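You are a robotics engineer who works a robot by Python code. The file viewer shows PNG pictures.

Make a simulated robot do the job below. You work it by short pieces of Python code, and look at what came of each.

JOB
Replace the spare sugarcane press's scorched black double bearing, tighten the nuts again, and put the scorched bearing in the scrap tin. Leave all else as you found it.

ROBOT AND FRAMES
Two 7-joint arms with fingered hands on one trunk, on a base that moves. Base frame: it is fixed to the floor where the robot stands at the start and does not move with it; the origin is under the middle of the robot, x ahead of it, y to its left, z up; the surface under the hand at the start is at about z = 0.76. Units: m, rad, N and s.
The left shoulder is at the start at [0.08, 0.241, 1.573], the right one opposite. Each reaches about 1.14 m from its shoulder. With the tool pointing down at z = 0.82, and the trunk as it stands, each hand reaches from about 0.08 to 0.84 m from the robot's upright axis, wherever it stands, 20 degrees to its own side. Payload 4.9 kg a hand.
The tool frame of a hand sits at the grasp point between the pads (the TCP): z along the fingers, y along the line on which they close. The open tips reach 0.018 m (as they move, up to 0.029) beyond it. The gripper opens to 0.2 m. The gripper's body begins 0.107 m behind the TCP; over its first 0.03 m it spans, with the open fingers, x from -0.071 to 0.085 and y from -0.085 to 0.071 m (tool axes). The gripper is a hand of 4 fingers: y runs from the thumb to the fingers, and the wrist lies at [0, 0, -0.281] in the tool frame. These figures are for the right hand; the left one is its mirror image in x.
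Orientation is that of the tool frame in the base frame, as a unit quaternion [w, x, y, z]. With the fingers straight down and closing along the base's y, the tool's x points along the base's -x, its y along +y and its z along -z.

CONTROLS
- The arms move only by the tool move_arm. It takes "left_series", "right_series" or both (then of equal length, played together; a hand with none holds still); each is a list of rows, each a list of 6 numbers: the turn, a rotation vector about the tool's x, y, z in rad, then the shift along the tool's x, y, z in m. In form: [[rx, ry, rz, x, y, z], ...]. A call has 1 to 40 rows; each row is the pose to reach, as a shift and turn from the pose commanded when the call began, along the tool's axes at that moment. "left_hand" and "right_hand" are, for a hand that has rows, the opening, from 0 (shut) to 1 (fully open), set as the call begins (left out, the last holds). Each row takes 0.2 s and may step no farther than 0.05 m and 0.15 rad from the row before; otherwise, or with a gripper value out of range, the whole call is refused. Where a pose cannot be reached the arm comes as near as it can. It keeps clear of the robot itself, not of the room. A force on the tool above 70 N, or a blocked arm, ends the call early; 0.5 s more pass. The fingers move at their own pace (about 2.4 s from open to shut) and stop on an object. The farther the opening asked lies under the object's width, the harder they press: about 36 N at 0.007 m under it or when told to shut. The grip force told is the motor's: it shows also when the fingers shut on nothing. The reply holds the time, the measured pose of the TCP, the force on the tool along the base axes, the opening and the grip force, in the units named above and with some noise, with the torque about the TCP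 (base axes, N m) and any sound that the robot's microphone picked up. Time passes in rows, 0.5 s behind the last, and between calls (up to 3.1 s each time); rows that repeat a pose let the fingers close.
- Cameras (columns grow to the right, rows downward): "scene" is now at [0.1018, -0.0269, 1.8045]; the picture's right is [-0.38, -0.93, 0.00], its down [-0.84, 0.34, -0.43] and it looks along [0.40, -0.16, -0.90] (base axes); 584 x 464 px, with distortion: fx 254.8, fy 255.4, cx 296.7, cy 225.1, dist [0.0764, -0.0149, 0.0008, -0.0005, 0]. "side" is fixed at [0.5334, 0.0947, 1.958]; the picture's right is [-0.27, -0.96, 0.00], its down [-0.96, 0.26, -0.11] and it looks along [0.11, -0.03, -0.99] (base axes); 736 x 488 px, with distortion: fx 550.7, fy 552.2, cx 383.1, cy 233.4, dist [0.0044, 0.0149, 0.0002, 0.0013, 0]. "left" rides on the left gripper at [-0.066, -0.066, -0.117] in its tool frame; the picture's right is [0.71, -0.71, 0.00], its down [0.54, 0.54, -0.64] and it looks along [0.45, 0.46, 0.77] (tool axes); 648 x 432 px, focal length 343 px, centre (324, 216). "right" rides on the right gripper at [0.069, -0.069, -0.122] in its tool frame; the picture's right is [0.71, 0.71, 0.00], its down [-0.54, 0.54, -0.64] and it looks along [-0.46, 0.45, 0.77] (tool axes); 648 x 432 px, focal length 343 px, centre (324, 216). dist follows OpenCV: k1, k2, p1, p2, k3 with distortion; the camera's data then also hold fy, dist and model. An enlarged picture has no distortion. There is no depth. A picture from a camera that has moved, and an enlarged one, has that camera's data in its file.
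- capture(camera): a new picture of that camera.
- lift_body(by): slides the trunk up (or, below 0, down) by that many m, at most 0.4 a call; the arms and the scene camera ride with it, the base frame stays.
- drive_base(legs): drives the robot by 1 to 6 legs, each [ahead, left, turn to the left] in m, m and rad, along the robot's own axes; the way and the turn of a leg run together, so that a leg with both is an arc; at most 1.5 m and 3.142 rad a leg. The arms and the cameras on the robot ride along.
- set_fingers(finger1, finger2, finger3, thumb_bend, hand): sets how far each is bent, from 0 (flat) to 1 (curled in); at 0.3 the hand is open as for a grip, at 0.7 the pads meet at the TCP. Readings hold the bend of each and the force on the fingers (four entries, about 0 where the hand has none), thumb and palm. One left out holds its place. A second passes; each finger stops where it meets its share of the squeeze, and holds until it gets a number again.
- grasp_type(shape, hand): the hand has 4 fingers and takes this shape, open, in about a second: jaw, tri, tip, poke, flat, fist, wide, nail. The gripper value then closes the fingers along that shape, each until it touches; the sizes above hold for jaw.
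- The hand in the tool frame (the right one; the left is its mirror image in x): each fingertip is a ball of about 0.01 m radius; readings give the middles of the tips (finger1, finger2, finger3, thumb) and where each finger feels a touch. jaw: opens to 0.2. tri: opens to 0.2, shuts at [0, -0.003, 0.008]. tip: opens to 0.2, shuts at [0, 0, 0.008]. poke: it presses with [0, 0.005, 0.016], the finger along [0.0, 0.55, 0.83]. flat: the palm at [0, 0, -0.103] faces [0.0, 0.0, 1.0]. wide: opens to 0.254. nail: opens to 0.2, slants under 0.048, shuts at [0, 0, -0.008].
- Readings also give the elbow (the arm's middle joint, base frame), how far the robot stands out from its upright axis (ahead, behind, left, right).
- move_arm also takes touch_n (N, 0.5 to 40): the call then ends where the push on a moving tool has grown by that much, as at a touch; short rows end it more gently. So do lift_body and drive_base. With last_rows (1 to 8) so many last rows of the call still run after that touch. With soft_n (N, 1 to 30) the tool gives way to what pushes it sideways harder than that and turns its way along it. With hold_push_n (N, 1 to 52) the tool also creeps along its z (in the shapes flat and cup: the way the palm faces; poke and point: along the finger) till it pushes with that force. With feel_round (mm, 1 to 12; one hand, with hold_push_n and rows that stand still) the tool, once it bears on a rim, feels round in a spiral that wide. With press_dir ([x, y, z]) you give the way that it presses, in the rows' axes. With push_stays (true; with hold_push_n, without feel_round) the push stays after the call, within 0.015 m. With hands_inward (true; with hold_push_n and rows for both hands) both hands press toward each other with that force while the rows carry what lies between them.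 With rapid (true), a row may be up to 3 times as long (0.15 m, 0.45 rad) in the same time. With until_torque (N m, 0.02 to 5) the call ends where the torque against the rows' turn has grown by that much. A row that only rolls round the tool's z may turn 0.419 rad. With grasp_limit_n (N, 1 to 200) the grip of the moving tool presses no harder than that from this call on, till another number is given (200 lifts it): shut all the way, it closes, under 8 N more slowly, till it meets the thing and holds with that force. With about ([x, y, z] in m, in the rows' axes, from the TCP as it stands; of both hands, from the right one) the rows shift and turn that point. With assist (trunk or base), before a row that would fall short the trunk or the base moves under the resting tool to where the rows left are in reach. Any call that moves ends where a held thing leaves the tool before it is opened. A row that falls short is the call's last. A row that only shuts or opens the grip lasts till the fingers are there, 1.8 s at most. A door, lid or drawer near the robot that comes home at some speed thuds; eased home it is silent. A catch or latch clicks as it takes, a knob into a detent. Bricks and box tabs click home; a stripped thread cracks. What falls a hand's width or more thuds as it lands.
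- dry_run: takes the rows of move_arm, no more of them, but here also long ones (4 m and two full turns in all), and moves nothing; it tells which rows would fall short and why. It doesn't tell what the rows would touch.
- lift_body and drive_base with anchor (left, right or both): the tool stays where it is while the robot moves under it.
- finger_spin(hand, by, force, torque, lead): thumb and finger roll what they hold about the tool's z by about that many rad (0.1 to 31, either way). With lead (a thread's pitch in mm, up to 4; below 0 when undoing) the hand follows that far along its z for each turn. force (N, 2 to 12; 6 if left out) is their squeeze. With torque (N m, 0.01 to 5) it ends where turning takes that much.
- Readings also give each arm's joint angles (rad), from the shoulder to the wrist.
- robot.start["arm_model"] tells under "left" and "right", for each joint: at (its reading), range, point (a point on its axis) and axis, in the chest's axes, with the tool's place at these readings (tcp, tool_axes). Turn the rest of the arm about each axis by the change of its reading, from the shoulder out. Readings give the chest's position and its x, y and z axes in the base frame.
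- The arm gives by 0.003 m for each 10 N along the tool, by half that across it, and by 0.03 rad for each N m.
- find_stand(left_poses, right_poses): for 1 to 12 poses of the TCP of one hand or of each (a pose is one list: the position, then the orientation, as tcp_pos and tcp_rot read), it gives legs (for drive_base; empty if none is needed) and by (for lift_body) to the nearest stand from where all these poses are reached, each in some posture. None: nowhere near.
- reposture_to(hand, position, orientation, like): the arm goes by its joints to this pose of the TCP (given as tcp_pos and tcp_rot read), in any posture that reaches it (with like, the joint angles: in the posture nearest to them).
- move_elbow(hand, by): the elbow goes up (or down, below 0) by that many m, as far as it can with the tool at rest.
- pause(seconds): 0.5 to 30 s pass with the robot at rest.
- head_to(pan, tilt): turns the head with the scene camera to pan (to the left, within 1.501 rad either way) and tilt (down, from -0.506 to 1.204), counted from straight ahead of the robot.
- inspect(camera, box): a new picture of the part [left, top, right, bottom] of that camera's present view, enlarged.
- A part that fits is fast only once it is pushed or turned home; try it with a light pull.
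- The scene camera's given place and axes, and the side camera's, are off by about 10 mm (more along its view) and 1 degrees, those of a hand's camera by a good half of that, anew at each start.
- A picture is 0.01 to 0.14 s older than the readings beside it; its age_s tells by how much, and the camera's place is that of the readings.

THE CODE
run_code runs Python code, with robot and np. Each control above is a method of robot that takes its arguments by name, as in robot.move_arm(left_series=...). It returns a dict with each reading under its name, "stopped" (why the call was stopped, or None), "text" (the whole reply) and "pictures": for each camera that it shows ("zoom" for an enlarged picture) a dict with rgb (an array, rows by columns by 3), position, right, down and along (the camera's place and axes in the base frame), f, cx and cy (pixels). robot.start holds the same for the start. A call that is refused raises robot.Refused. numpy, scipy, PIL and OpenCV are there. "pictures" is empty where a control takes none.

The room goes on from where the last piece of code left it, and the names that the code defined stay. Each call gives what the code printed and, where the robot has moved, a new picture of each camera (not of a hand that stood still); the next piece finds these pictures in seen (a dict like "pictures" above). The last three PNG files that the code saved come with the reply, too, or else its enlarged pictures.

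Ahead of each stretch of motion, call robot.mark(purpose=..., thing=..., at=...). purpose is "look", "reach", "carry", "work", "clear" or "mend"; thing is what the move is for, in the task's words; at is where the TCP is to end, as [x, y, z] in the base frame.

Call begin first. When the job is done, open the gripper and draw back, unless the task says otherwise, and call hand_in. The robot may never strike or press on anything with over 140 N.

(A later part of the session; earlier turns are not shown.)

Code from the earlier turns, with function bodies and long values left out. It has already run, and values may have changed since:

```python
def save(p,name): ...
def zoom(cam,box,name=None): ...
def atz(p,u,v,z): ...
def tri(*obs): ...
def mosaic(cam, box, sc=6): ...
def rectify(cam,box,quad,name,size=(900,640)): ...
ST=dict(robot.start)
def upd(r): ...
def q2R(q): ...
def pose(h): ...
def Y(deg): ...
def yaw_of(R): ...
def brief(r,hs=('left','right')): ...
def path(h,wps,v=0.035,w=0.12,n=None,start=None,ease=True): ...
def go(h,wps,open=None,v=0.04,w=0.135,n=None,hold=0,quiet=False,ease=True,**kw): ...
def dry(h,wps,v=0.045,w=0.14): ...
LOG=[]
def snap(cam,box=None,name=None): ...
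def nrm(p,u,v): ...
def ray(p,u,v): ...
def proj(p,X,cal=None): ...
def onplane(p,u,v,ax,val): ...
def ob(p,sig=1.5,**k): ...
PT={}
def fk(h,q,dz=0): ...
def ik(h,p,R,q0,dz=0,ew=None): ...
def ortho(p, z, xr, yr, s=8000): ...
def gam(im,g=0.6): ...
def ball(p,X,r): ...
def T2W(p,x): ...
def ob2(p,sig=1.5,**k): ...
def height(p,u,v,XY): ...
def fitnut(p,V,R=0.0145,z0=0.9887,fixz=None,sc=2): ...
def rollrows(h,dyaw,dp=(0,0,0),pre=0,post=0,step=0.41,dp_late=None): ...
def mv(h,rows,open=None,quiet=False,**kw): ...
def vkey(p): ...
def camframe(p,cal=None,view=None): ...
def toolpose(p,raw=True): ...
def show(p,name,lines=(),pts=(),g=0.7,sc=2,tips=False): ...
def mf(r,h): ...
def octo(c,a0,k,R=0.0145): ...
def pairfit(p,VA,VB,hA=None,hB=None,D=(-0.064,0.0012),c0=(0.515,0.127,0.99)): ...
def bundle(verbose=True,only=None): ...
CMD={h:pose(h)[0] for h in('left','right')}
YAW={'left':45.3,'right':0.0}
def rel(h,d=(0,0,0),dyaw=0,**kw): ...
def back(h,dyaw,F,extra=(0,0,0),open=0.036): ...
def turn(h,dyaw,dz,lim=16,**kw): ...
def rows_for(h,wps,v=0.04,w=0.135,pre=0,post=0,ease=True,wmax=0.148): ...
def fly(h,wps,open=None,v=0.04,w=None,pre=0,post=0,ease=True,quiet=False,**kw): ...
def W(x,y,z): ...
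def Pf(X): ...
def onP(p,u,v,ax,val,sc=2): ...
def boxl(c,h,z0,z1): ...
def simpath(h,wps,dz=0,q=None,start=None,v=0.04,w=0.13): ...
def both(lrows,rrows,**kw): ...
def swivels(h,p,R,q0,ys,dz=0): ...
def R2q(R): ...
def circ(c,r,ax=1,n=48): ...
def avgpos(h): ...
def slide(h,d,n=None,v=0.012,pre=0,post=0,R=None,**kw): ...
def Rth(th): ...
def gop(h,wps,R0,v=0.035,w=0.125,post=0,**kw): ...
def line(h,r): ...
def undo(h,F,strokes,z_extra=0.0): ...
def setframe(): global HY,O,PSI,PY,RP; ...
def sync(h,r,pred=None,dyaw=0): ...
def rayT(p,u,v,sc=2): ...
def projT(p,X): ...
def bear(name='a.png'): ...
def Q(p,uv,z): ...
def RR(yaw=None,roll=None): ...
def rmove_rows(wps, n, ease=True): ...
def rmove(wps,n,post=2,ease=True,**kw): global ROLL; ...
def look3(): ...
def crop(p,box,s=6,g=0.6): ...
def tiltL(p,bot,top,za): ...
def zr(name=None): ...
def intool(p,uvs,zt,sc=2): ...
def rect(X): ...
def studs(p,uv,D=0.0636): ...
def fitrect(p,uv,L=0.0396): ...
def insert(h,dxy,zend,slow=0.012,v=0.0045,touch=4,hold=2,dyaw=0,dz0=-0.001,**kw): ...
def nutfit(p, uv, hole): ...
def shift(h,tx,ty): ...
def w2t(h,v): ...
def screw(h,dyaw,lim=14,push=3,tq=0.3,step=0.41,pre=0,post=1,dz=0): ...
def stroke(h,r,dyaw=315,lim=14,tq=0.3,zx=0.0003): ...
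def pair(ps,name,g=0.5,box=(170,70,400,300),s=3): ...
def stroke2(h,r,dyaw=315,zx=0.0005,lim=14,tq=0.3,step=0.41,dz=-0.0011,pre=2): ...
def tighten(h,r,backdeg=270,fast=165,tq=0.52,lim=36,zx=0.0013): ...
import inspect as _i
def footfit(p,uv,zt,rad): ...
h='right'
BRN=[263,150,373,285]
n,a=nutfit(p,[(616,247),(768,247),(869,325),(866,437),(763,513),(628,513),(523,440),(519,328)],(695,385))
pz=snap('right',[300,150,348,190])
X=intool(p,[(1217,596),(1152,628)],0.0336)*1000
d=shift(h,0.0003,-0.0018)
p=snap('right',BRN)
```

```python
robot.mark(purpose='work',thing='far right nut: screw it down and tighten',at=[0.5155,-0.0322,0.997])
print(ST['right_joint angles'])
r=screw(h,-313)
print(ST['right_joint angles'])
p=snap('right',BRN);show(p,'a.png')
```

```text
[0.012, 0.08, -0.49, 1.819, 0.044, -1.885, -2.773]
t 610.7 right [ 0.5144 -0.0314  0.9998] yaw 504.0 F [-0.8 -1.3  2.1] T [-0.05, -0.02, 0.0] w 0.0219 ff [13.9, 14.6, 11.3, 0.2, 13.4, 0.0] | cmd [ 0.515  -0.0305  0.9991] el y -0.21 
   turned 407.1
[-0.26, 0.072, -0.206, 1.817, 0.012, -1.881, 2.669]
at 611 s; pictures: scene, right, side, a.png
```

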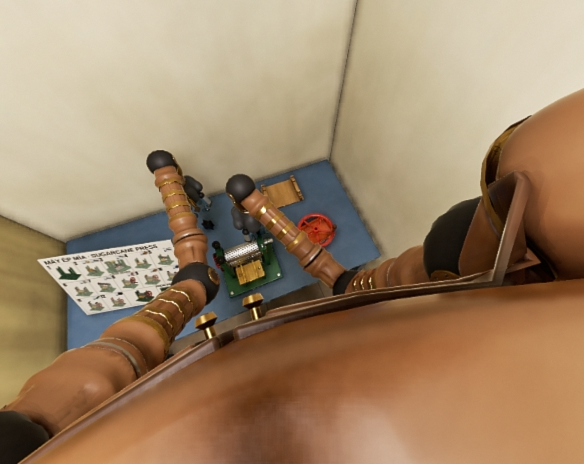

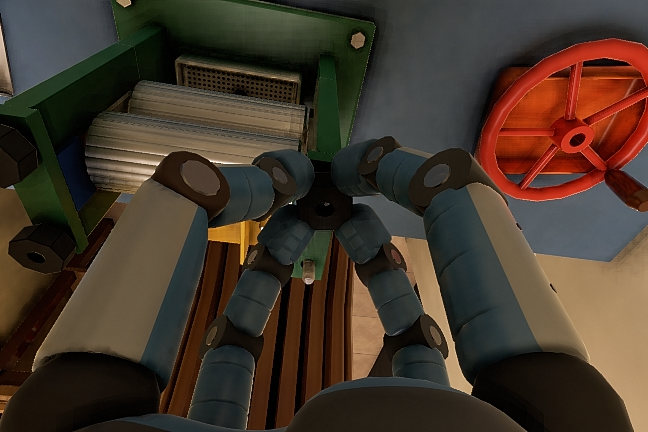

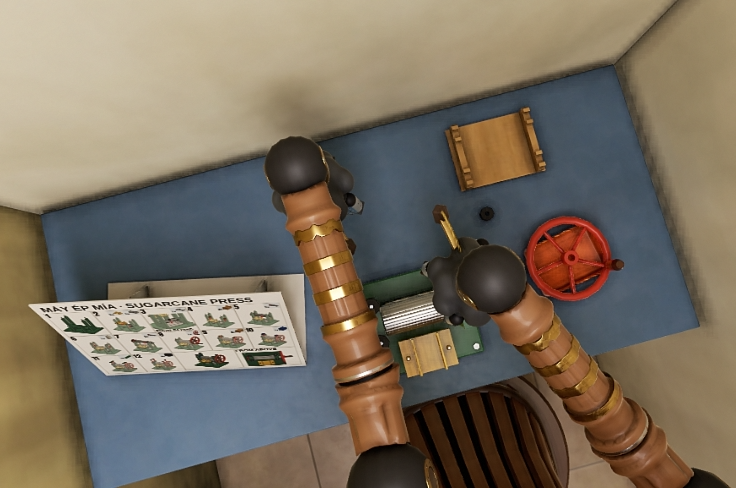

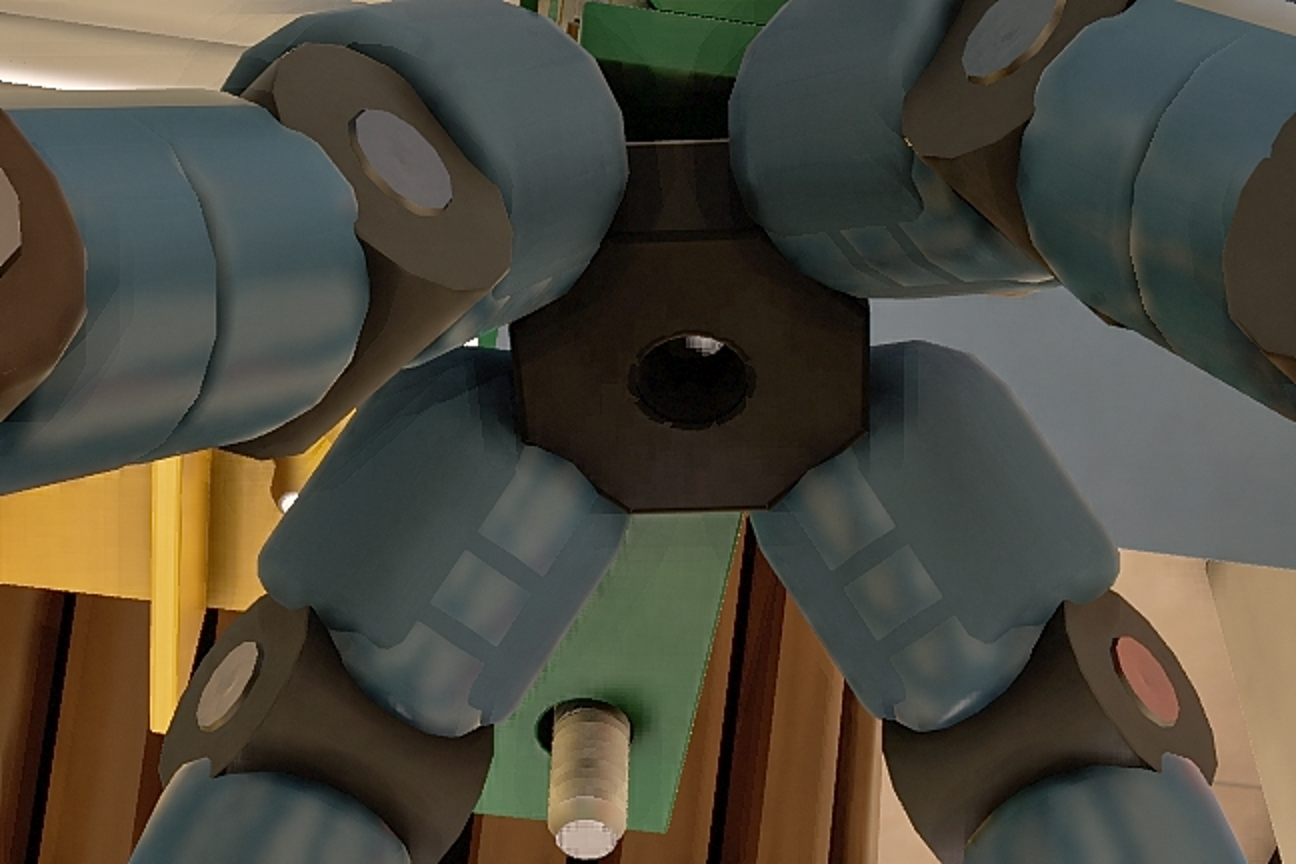

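```python
YAW['right']-=720
SG={'left':1,'right':-1}
src=_i.getsource(screw).replace("d=np.degrees(","d=SG[h]*np.degrees(");exec(src)
src=_i.getsource(tighten).replace("sync(h,r,None,np.degrees(","sync(h,r,None,SG[h]*np.degrees(");exec(src)
print(YAW, robot.start['arm_model']['right'][6] if isinstance(robot.start['arm_model']['right'],list) else robot.start['arm_model']['right'])
p0=p
r=stroke2(h,r);print(ST['right_joint angles'])
pa=snap('right',BRN)
if r['stopped'] is None:
    r=stroke2(h,r);print(ST['right_joint angles'])
p=snap('right',BRN);show(pa,'a.png',g=0.55);show(p,'b.png',g=0.55)
```

```text
{'left': np.float64(-117.50809492112163), 'right': np.float64(-216.0001155121097)} {'at': [0.721, 0.70983, -0.98855, 1.67517, 0.64734, -2.0183, -1.11753], 'range': [[-1.8675, 1.8675], [-1.15192, 2.16421], [-2.56563, 2.56563], [0.03491, 2.56563], [-2.86234, 2.86234], [-2.00713, 2.00713], [-3.00197, 3.00197]], 'point': [[0.0721, -0.24, 0.1109], [0.0726, -0.2401, 0.0006], [0.1388, -0.2979, -0.1008], [0.3289, -0.4181, -0.3224], [0.4595, -0.3821, -0.294], [0.686, -0.2712, -0.1707], [0.6865, -0.2712, -0.2407]], 'axis': [[0.0047, -0.0005, -1.0], [-0.6601, -0.7511, -0.0027], [0.4931, -0.4307, -0.7559], [0.1103, -0.8309, 0.5454], [0.8069, 0.3952, 0.439], [0.438, -0.899, 0.0044], [0.0083, -0.0009, -1.0]], 'slides': [False, False, False, False, False, False, False], 'tcp': [0.6883, -0.2714, -0.4514], 'tool_axes': [[-1.0, -0.0002, -0.0083], [-0.0002, 1.0, -0.0009], [0.0083, -0.0009, -1.0]]}
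t 620.2 right [ 0.5127 -0.0312  0.9978] yaw -215.2 F [-1.3 -0.5 -0.6] T [-0.1, 0.03, 0.01] w 0.0238 ff [14.2, 14.5, 12.0, 0.1, 11.1, 0.0] | cmd [ 0.5138 -0.0307  0.9981] el y -0.21 
   turned -314.3
[-0.295, 0.07, -0.168, 1.817, 0.016, -1.88, 2.663]
t 629.5 right [ 0.5153 -0.0306  0.9981] yaw -216.3 F [-3.5  0.2  0. ] T [0.0, 0.01, -0.01] w 0.0212 ff [13.4, 14.8, 12.1, 0.0, 13.3, 0.0] | cmd [ 0.5158 -0.0303  0.9982] el y -0.21 
   turned -315.9
[-0.316, 0.068, -0.143, 1.817, 0.012, -1.874, 2.669]
at 629 s; pictures: scene, side, a.png, b.png
```

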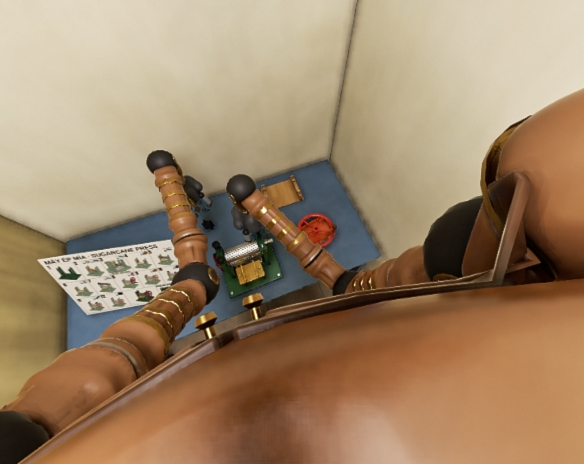

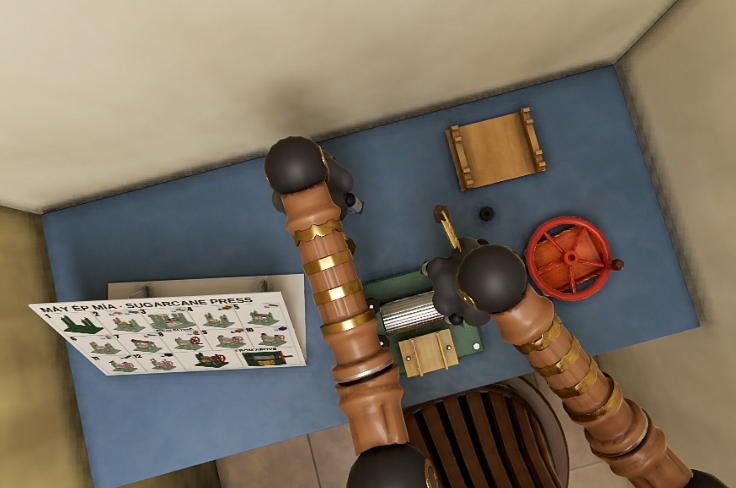

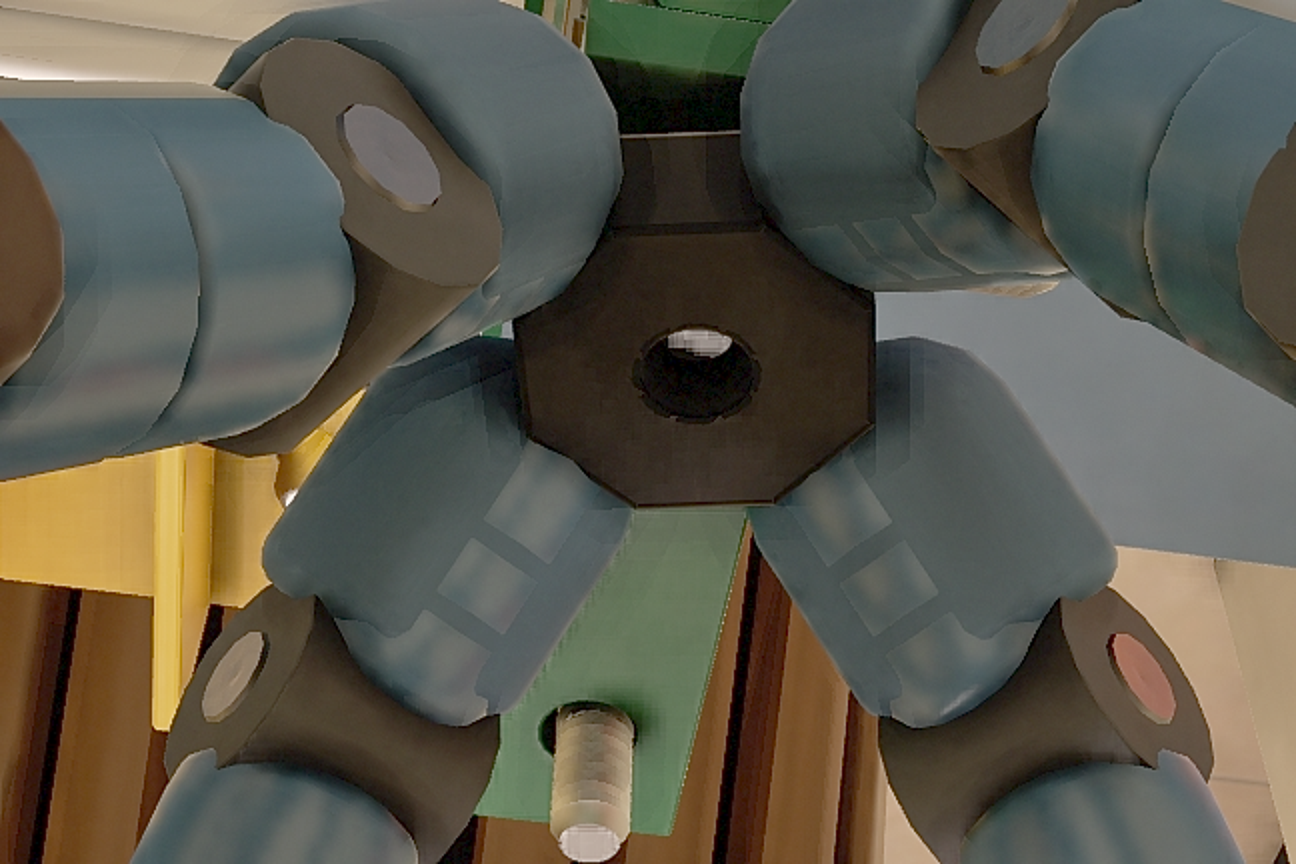

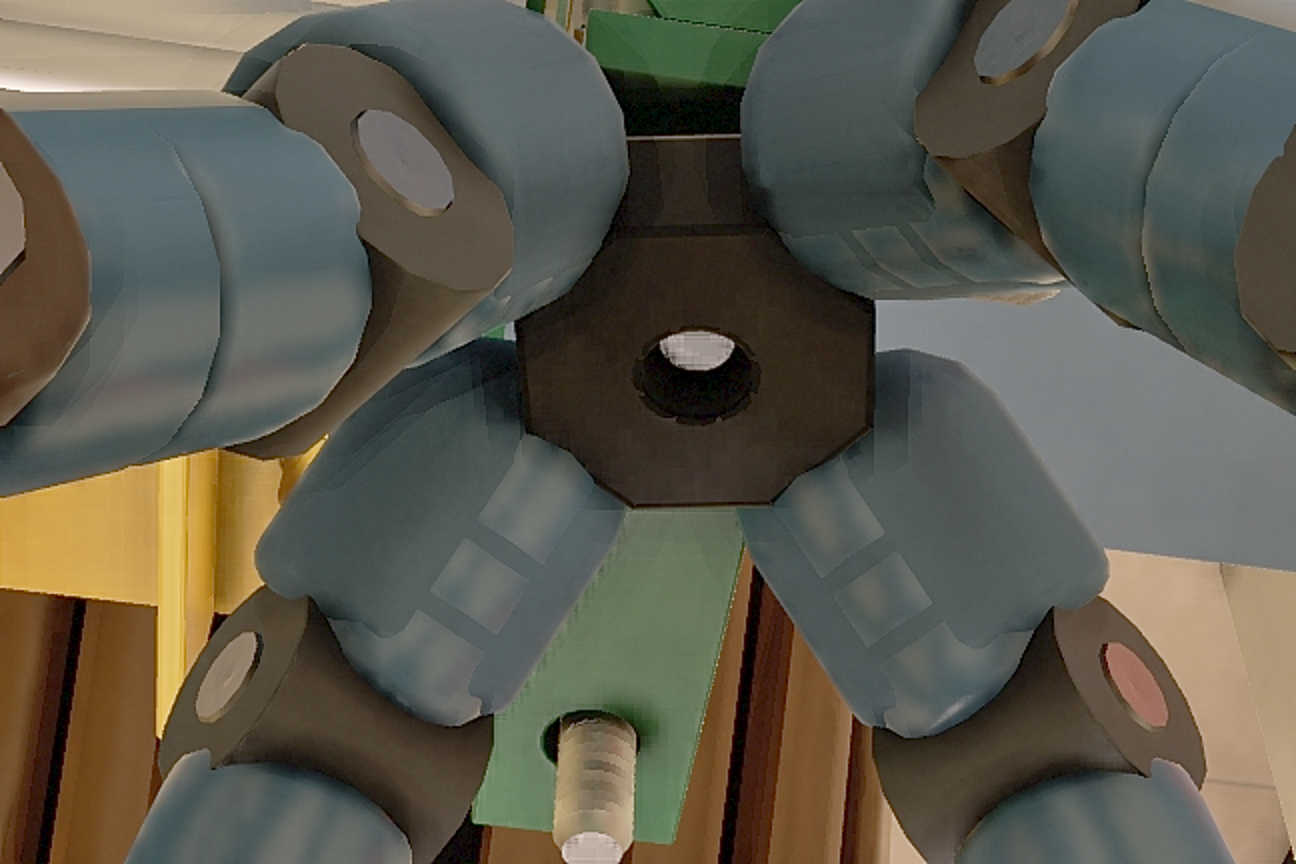

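```python
r=tighten(h,r,zx=-0.0003)
p=snap('right',BRN);show(p,'a.png',g=0.55);print(r['stopped'])
print(LOG[39]['cam'],LOG[39]['tcp'][0]);show(LOG[39],'b.png',g=0.55)
```

```text
t 640.1 right [ 0.5123 -0.0343  0.9967] yaw -173.0 F [-1.3 -4.8  0.8] T [-0.07, -0.11, 0.5] w 0.0256 ff [37.1, 37.4, 35.0, 0.0, 34.4, 0.1] | cmd [ 0.5131 -0.0333  0.9962] el y -0.21 STOP stopped in row 21 (right hand): the torque grew by the amount asked; the commanded pose is
   turned -226.9
stopped in row 21 (right hand): the torque grew by the amount asked; the commanded pose is now the measured one
left [0.4523 0.1256 0.9957]
at 640 s; pictures: scene, right, side, a.png, b.png
```

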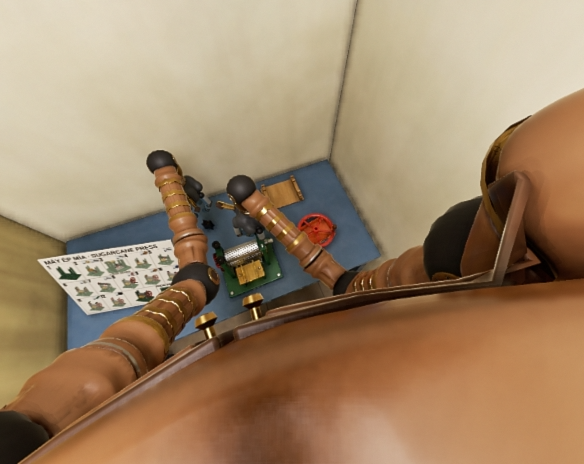

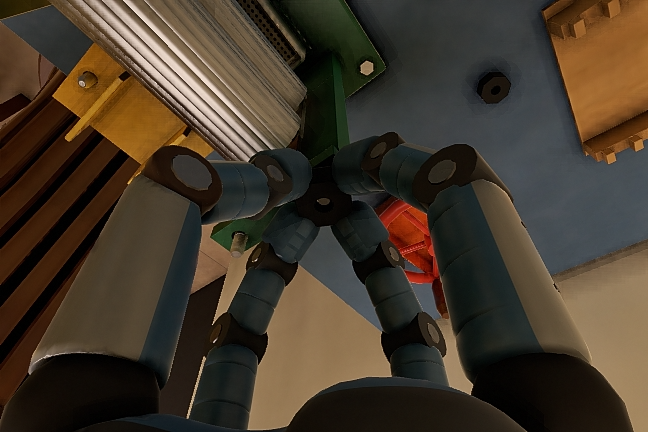

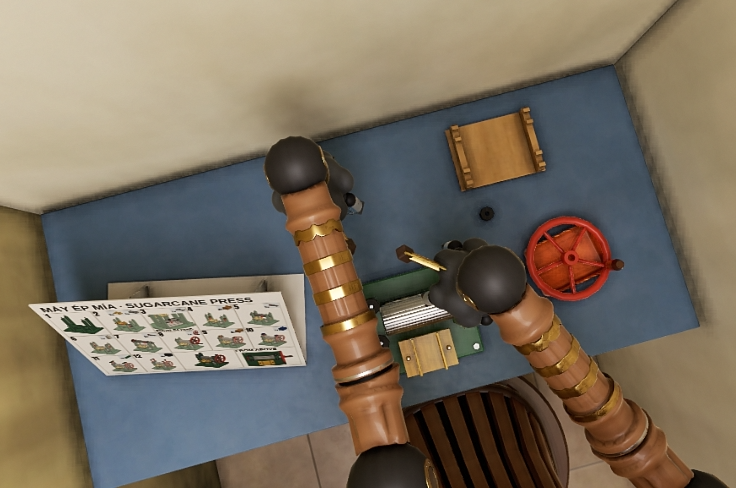

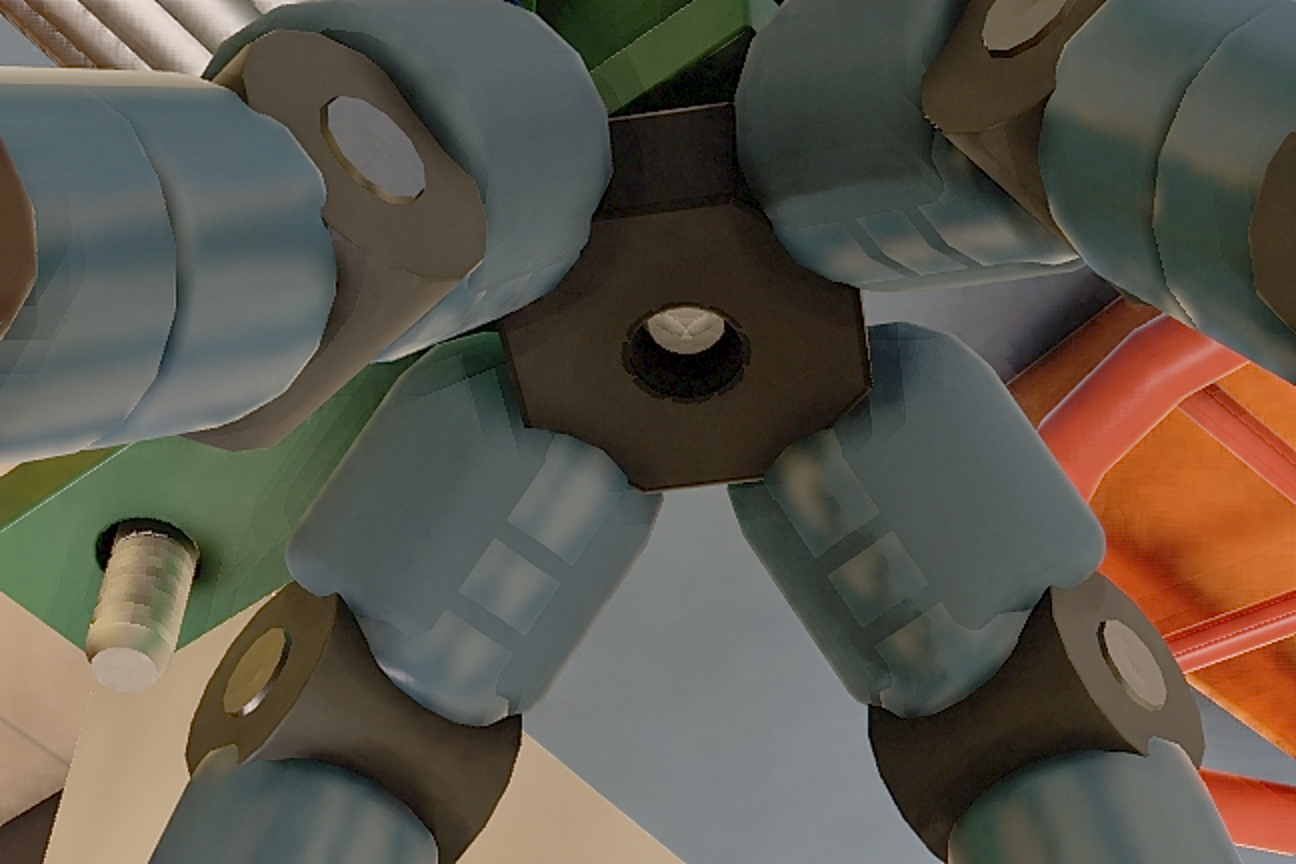

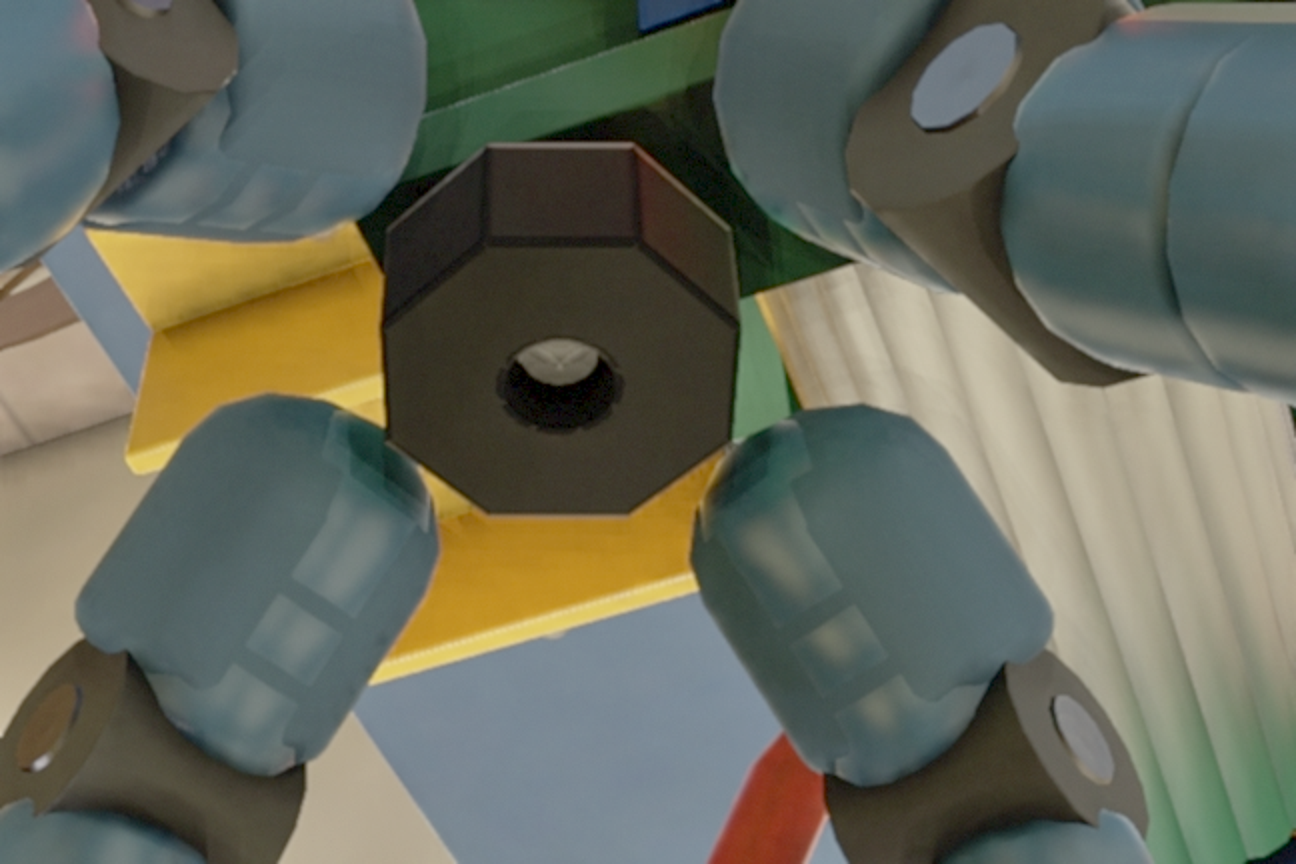

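```python
robot.mark(purpose='reach',thing='near right nut',at=[0.6376,-0.1606,0.781])
c0=CMD[h].copy();y0=YAW[h]
r=fly(h,[np.r_[c0+[0,0,0.012],y0],np.r_[c0+[0.004,-0.004,0.036],y0+18],[0.555,-0.075,1.035,y0+75],[0.61,-0.132,0.99,y0+140],[0.634,-0.157,0.90,y0+198],[0.6376,-0.1606,0.835,54],[0.6376,-0.1606,0.803,55]],open=0.045,pre=2,v=0.028,w=0.3,rapid=True,post=2)
p=snap('right',[263,120,393,240]);show(p,'a.png',tips=True,g=0.55)
```

```text
t 646.3 right [ 0.6338 -0.1628  0.8029] yaw 54.8 F [-0.  -0.2 -0.5] T [0.02, -0.01, 0.02] w 0.0459 ff [0.0, 0.0, 0.0, 0.0, 0.1, 0.1] | cmd [ 0.6365 -0.1612  0.803 ] el y -0.25
at 646 s; pictures: scene, right, side, a.png
```

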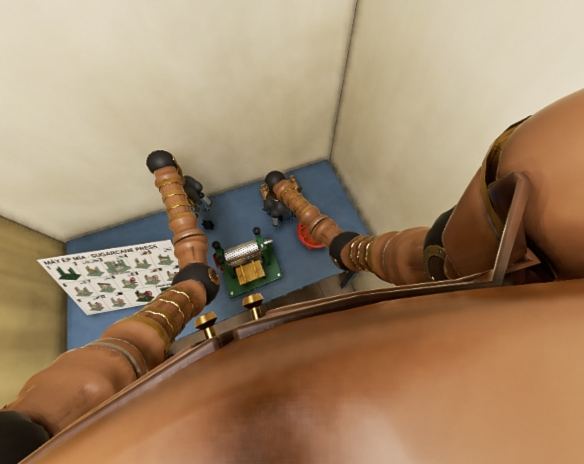

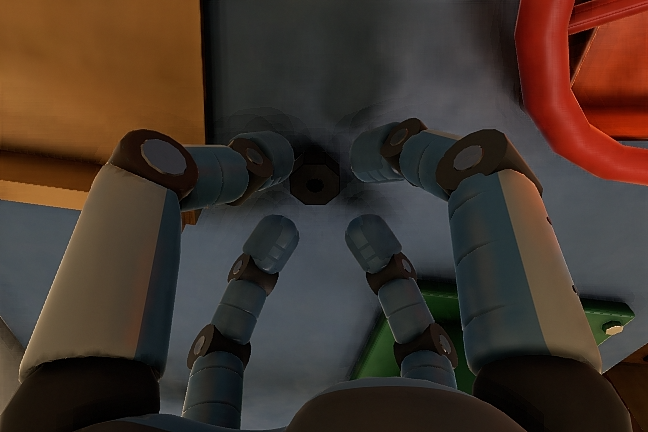

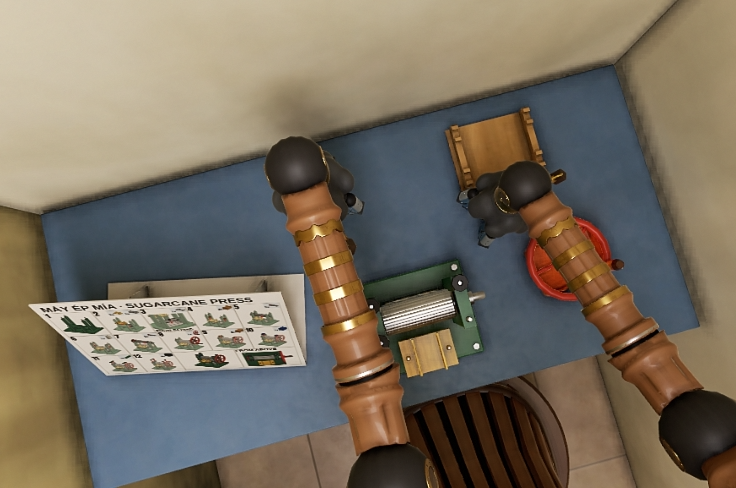

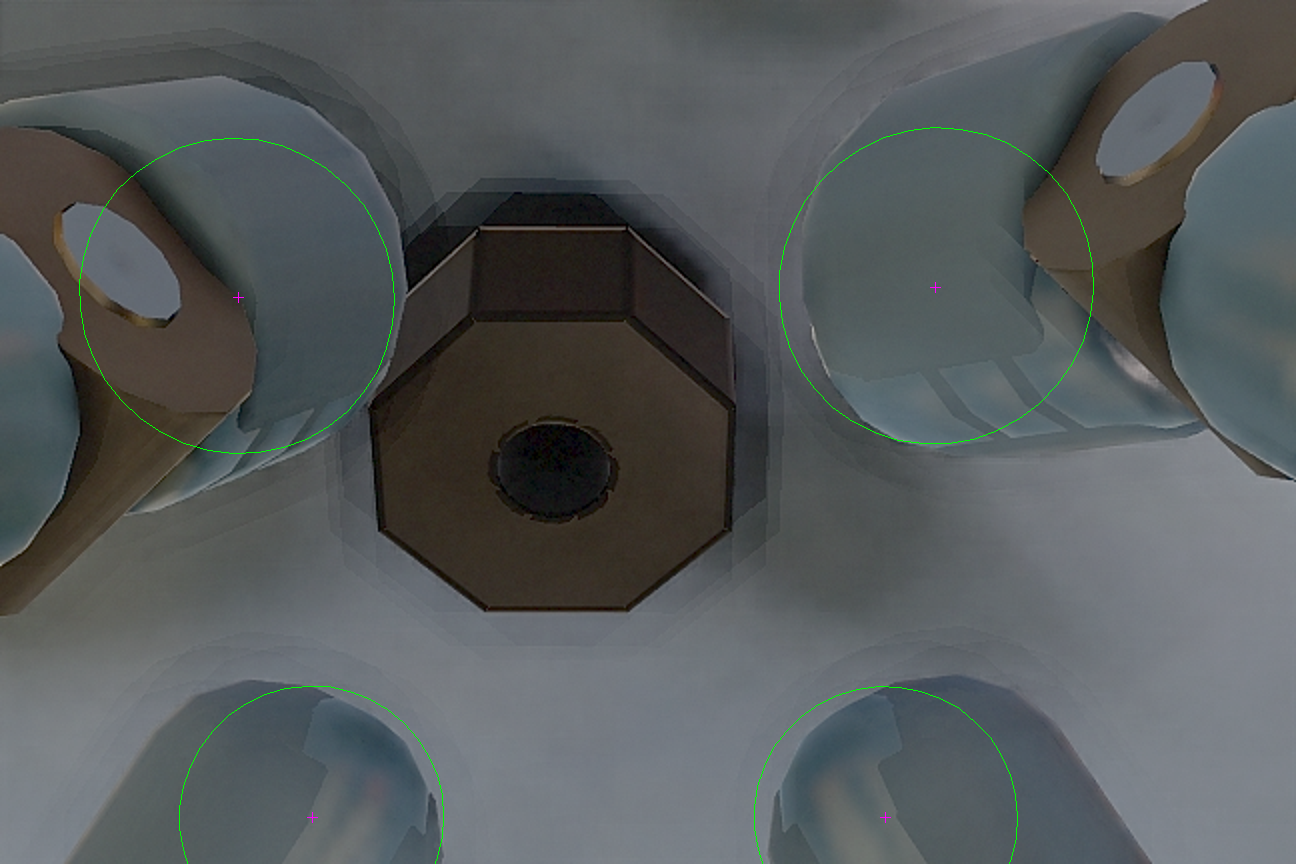

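```python
n,a=nutfit(p,[(473,320),(628,320),(733,408),(729,530),(628,609),(486,609),(381,529),(371,409)],(554,469));print(n,a)
off=(n[:2]-np.array([0.3,2.5]))/1000
c=CMD[h]+shift(h,*off)*0.6
r=fly(h,[np.r_[c[:2],0.781,YAW[h]]],v=0.009)
assert r['stopped'] is None
r=mv(h,[[0.]*6]*3,open=0.0,grasp_limit_n=14,quiet=True);sync(h,r,CMD[h]);line(h,r)
assert 0.02<r['right_width']<0.031
robot.mark(purpose='carry',thing='near right nut to its stud',at=[0.4511,-0.0313,1.015])
c=CMD[h].copy();s=PT['sRN']+[0.0012,0,0]
r=fly(h,[np.r_[c[:2],0.80,55],[c[0]-0.008,c[1]+0.002,0.90,64],[0.575,-0.135,1.0,77],[0.49,-0.075,1.04,90],[s[0]+0.003,s[1]-0.004,1.03,96],[s[0],s[1],1.015,97]],v=0.035,post=1)
p=snap('right',[243,110,453,290]);show(p,'a.png')
pz=snap('right',[300,140,348,185]);show(pz,'b.png',g=0.5)
```

```text
[-3.7 -0.6 24.1] 0.4
t 647.5 right [ 0.6373 -0.1616  0.7814] yaw 54.7 F [-1.   0.2  0. ] T [-0.01, -0.02, 0.0] w 0.0459 ff [0.0, 0.0, 0.1, 0.0, 0.1, 0.0] | cmd [ 0.6388 -0.1607  0.781 ] el y -0.25 
t 649.1 right [ 0.6375 -0.1617  0.7817] yaw 54.6 F [ 0.2 -0.1  0.6] T [-0.01, 0.02, 0.02] w 0.0212 ff [8.1, 10.1, 9.5, 0.1, 9.9, 0.1] | cmd [ 0.6385 -0.1609  0.7811] el y -0.25 
t 652.5 right [ 0.4534 -0.0272  1.0152] yaw 96.9 F [-0.6 -0.5  0.4] T [-0.01, -0.02, 0.0] w 0.0213 ff [7.1, 11.5, 10.2, 0.0, 10.4, 0.1] | cmd [ 0.4526 -0.0301  1.0152] el y -0.22
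at 653 s; pictures: scene, right, side, a.png, b.png
```

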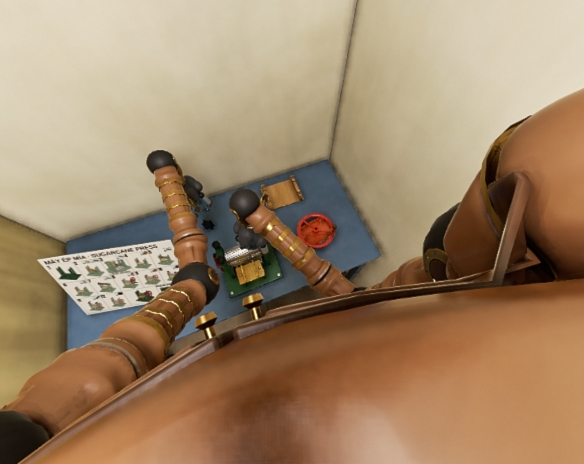

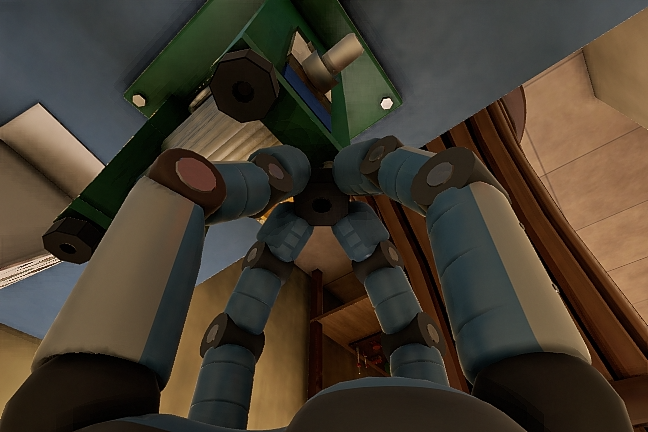

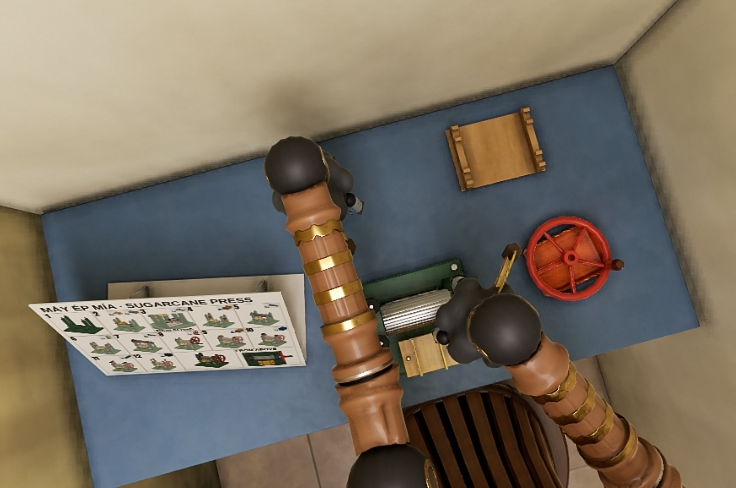

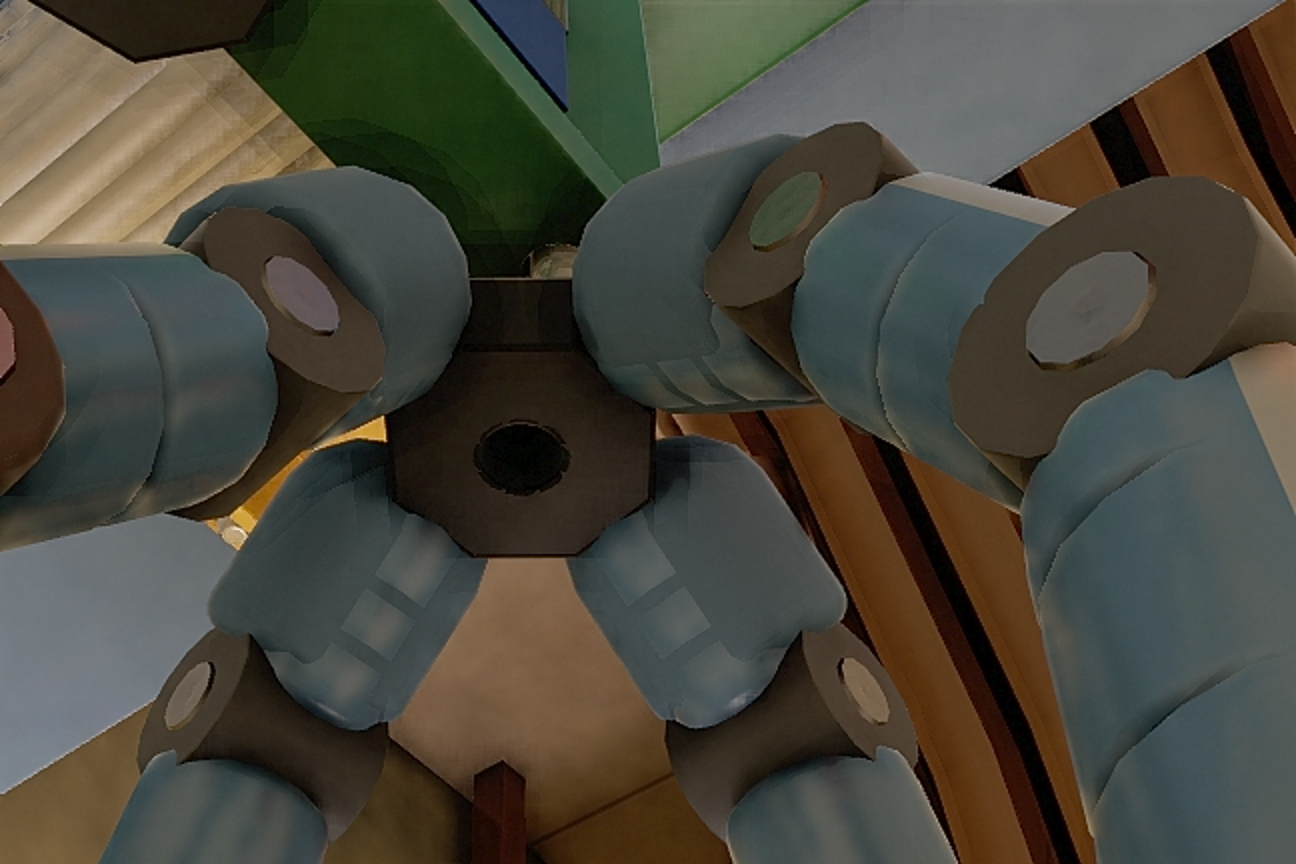

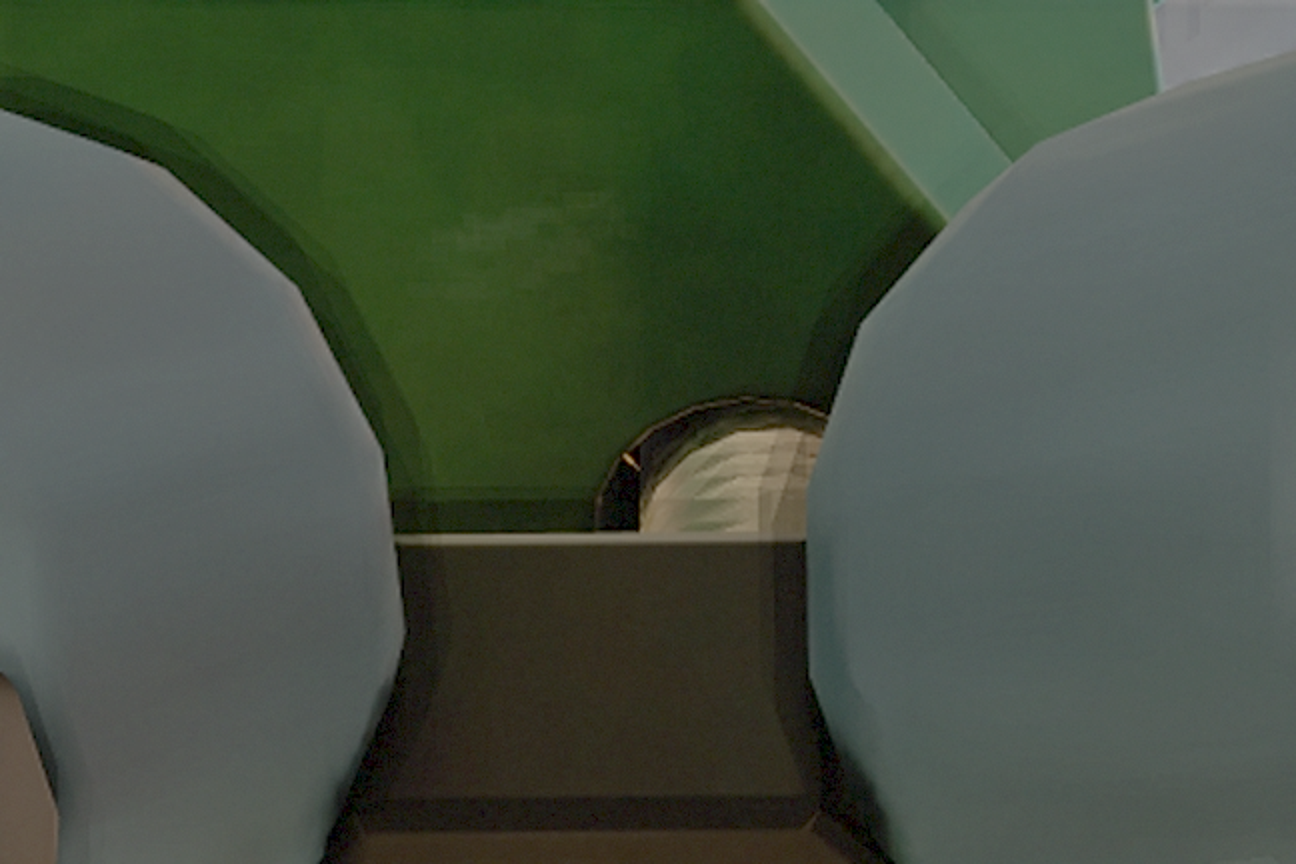

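```python
n,a=nutfit(p,[(459,351),(583,351),(654,410),(652,497),(578,555),(471,555),(393,500),(389,413)],(521,458));print(n,a,p['tips'].round(4))
print(avgpos(h))
for zt in (0.037,0.038,0.039):
    print(zt,'stud',footfit(pz,[(640,520),(655,485),(690,455),(740,433),(780,428),(820,436)],zt,0.004),'hole',footfit(pz,[(596,520),(620,460),(670,420),(740,397),(790,400),(828,414)],zt,0.00475))
pn=snap('right',[195,40,295,130]);show(pn,'a.png',g=0.5)
```

```text
[ 1.3 -0.2  2.1] -0.1 [[ 0.0224  0.0003  0.0079]
 [ 0.0006  0.0199  0.0085]
 [-0.02   -0.0003  0.0078]
 [ 0.0001 -0.0209  0.0093]]
[ 0.4533 -0.0271  1.0156]
0.037 stud (array([4.24, 3.7 ]), array([ 0.  ,  0.04, -0.05, -0.02,  0.03,  0.  ])) hole (array([4.1 , 3.12]), array([-0.02,  0.02, -0.03,  0.04,  0.02, -0.05]))
0.038 stud (array([3.82, 4.13]), array([ 0.01,  0.04, -0.05, -0.02,  0.03,  0.01])) hole (array([3.68, 3.54]), array([-0.01,  0.02, -0.04,  0.04,  0.02, -0.04]))
0.039 stud (array([3.4 , 4.55]), array([ 0.01,  0.04, -0.06, -0.03,  0.03,  0.01])) hole (array([3.26, 3.96]), array([-0.  ,  0.02, -0.05,  0.03,  0.03, -0.04]))
at 653 s; pictures: a.png
```

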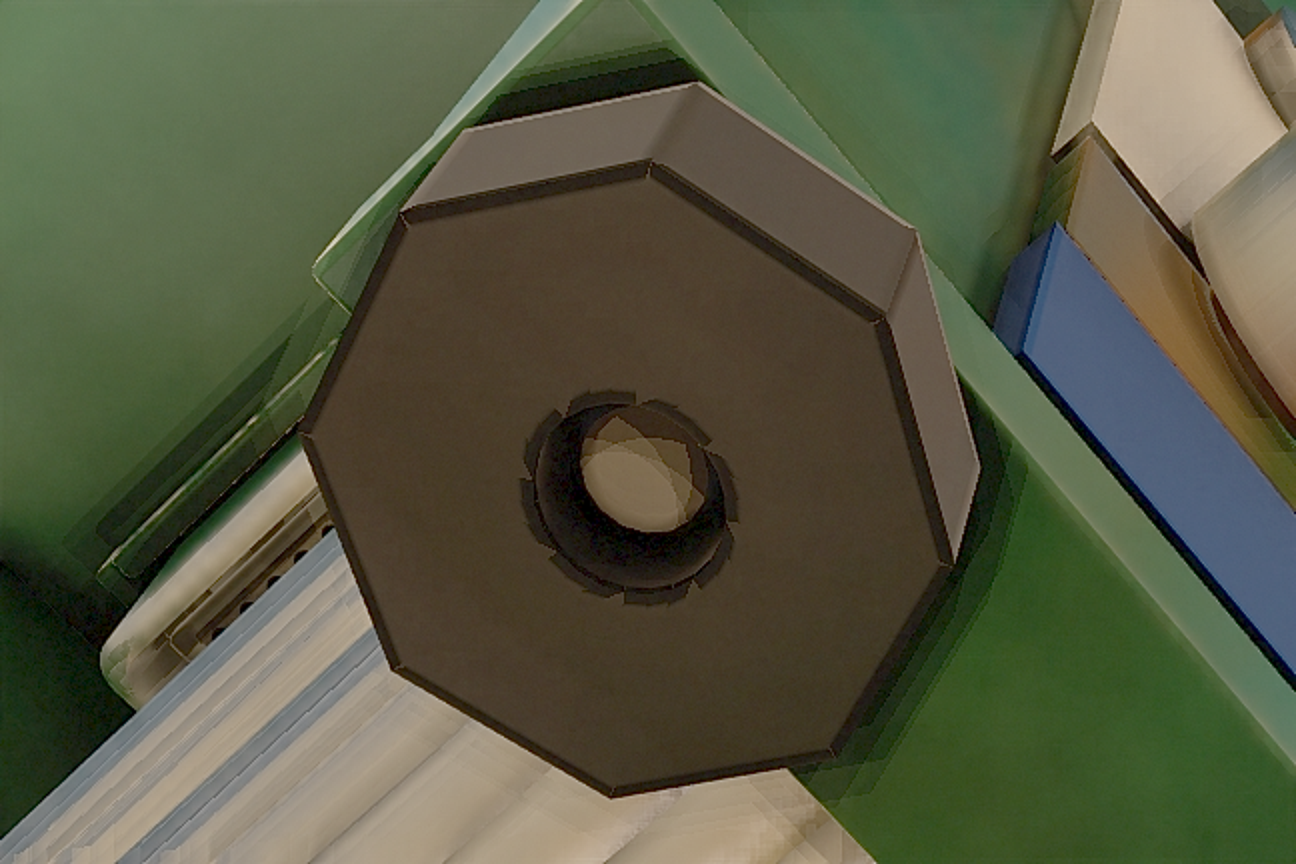

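```python
m,a=nutfit(pn,[(402,212),(651,165),(884,318),(951,566),(834,754),(611,797),(393,669),(302,435)],(630,497));print(m,a)
sv=w2t(h,PT['sRN']-PT['sRF'])*1000;print(sv,'stud near in tool',m[:2]+sv[:2],'cap top zt',m[2]+17.5)
```

```text
[ 13.4 -59.4  17.7] -10.0
[-8.3719 62.9414  0.0473] stud near in tool [5.0281 3.5414] cap top zt 35.2
at 653 s; pictures: none, as the robot has not moved
```

```python
d=shift(h,0.0025,0.0041)*0.8
r=insert(h,d[:2],0.994,slow=0.025,touch=6)
p=snap('right',BRN);show(p,'a.png')
pz=snap('right',[300,150,348,190]);show(pz,'b.png',g=0.5)
```

```text
t 655.3 right [ 0.4501 -0.03    1.0009] yaw 96.6 F [ 0.2  2.5 -0.2] T [0.02, 0.0, -0.01] w 0.0227 ff [10.0, 14.5, 14.7, 0.0, 14.9, 0.0] | cmd [ 0.4502 -0.0311  1.0007] el y -0.22 STOP stopped in row 12 (right hand): the force on the tool changed by as much as was asked; the
at 655 s; pictures: scene, right, side, a.png, b.png
```

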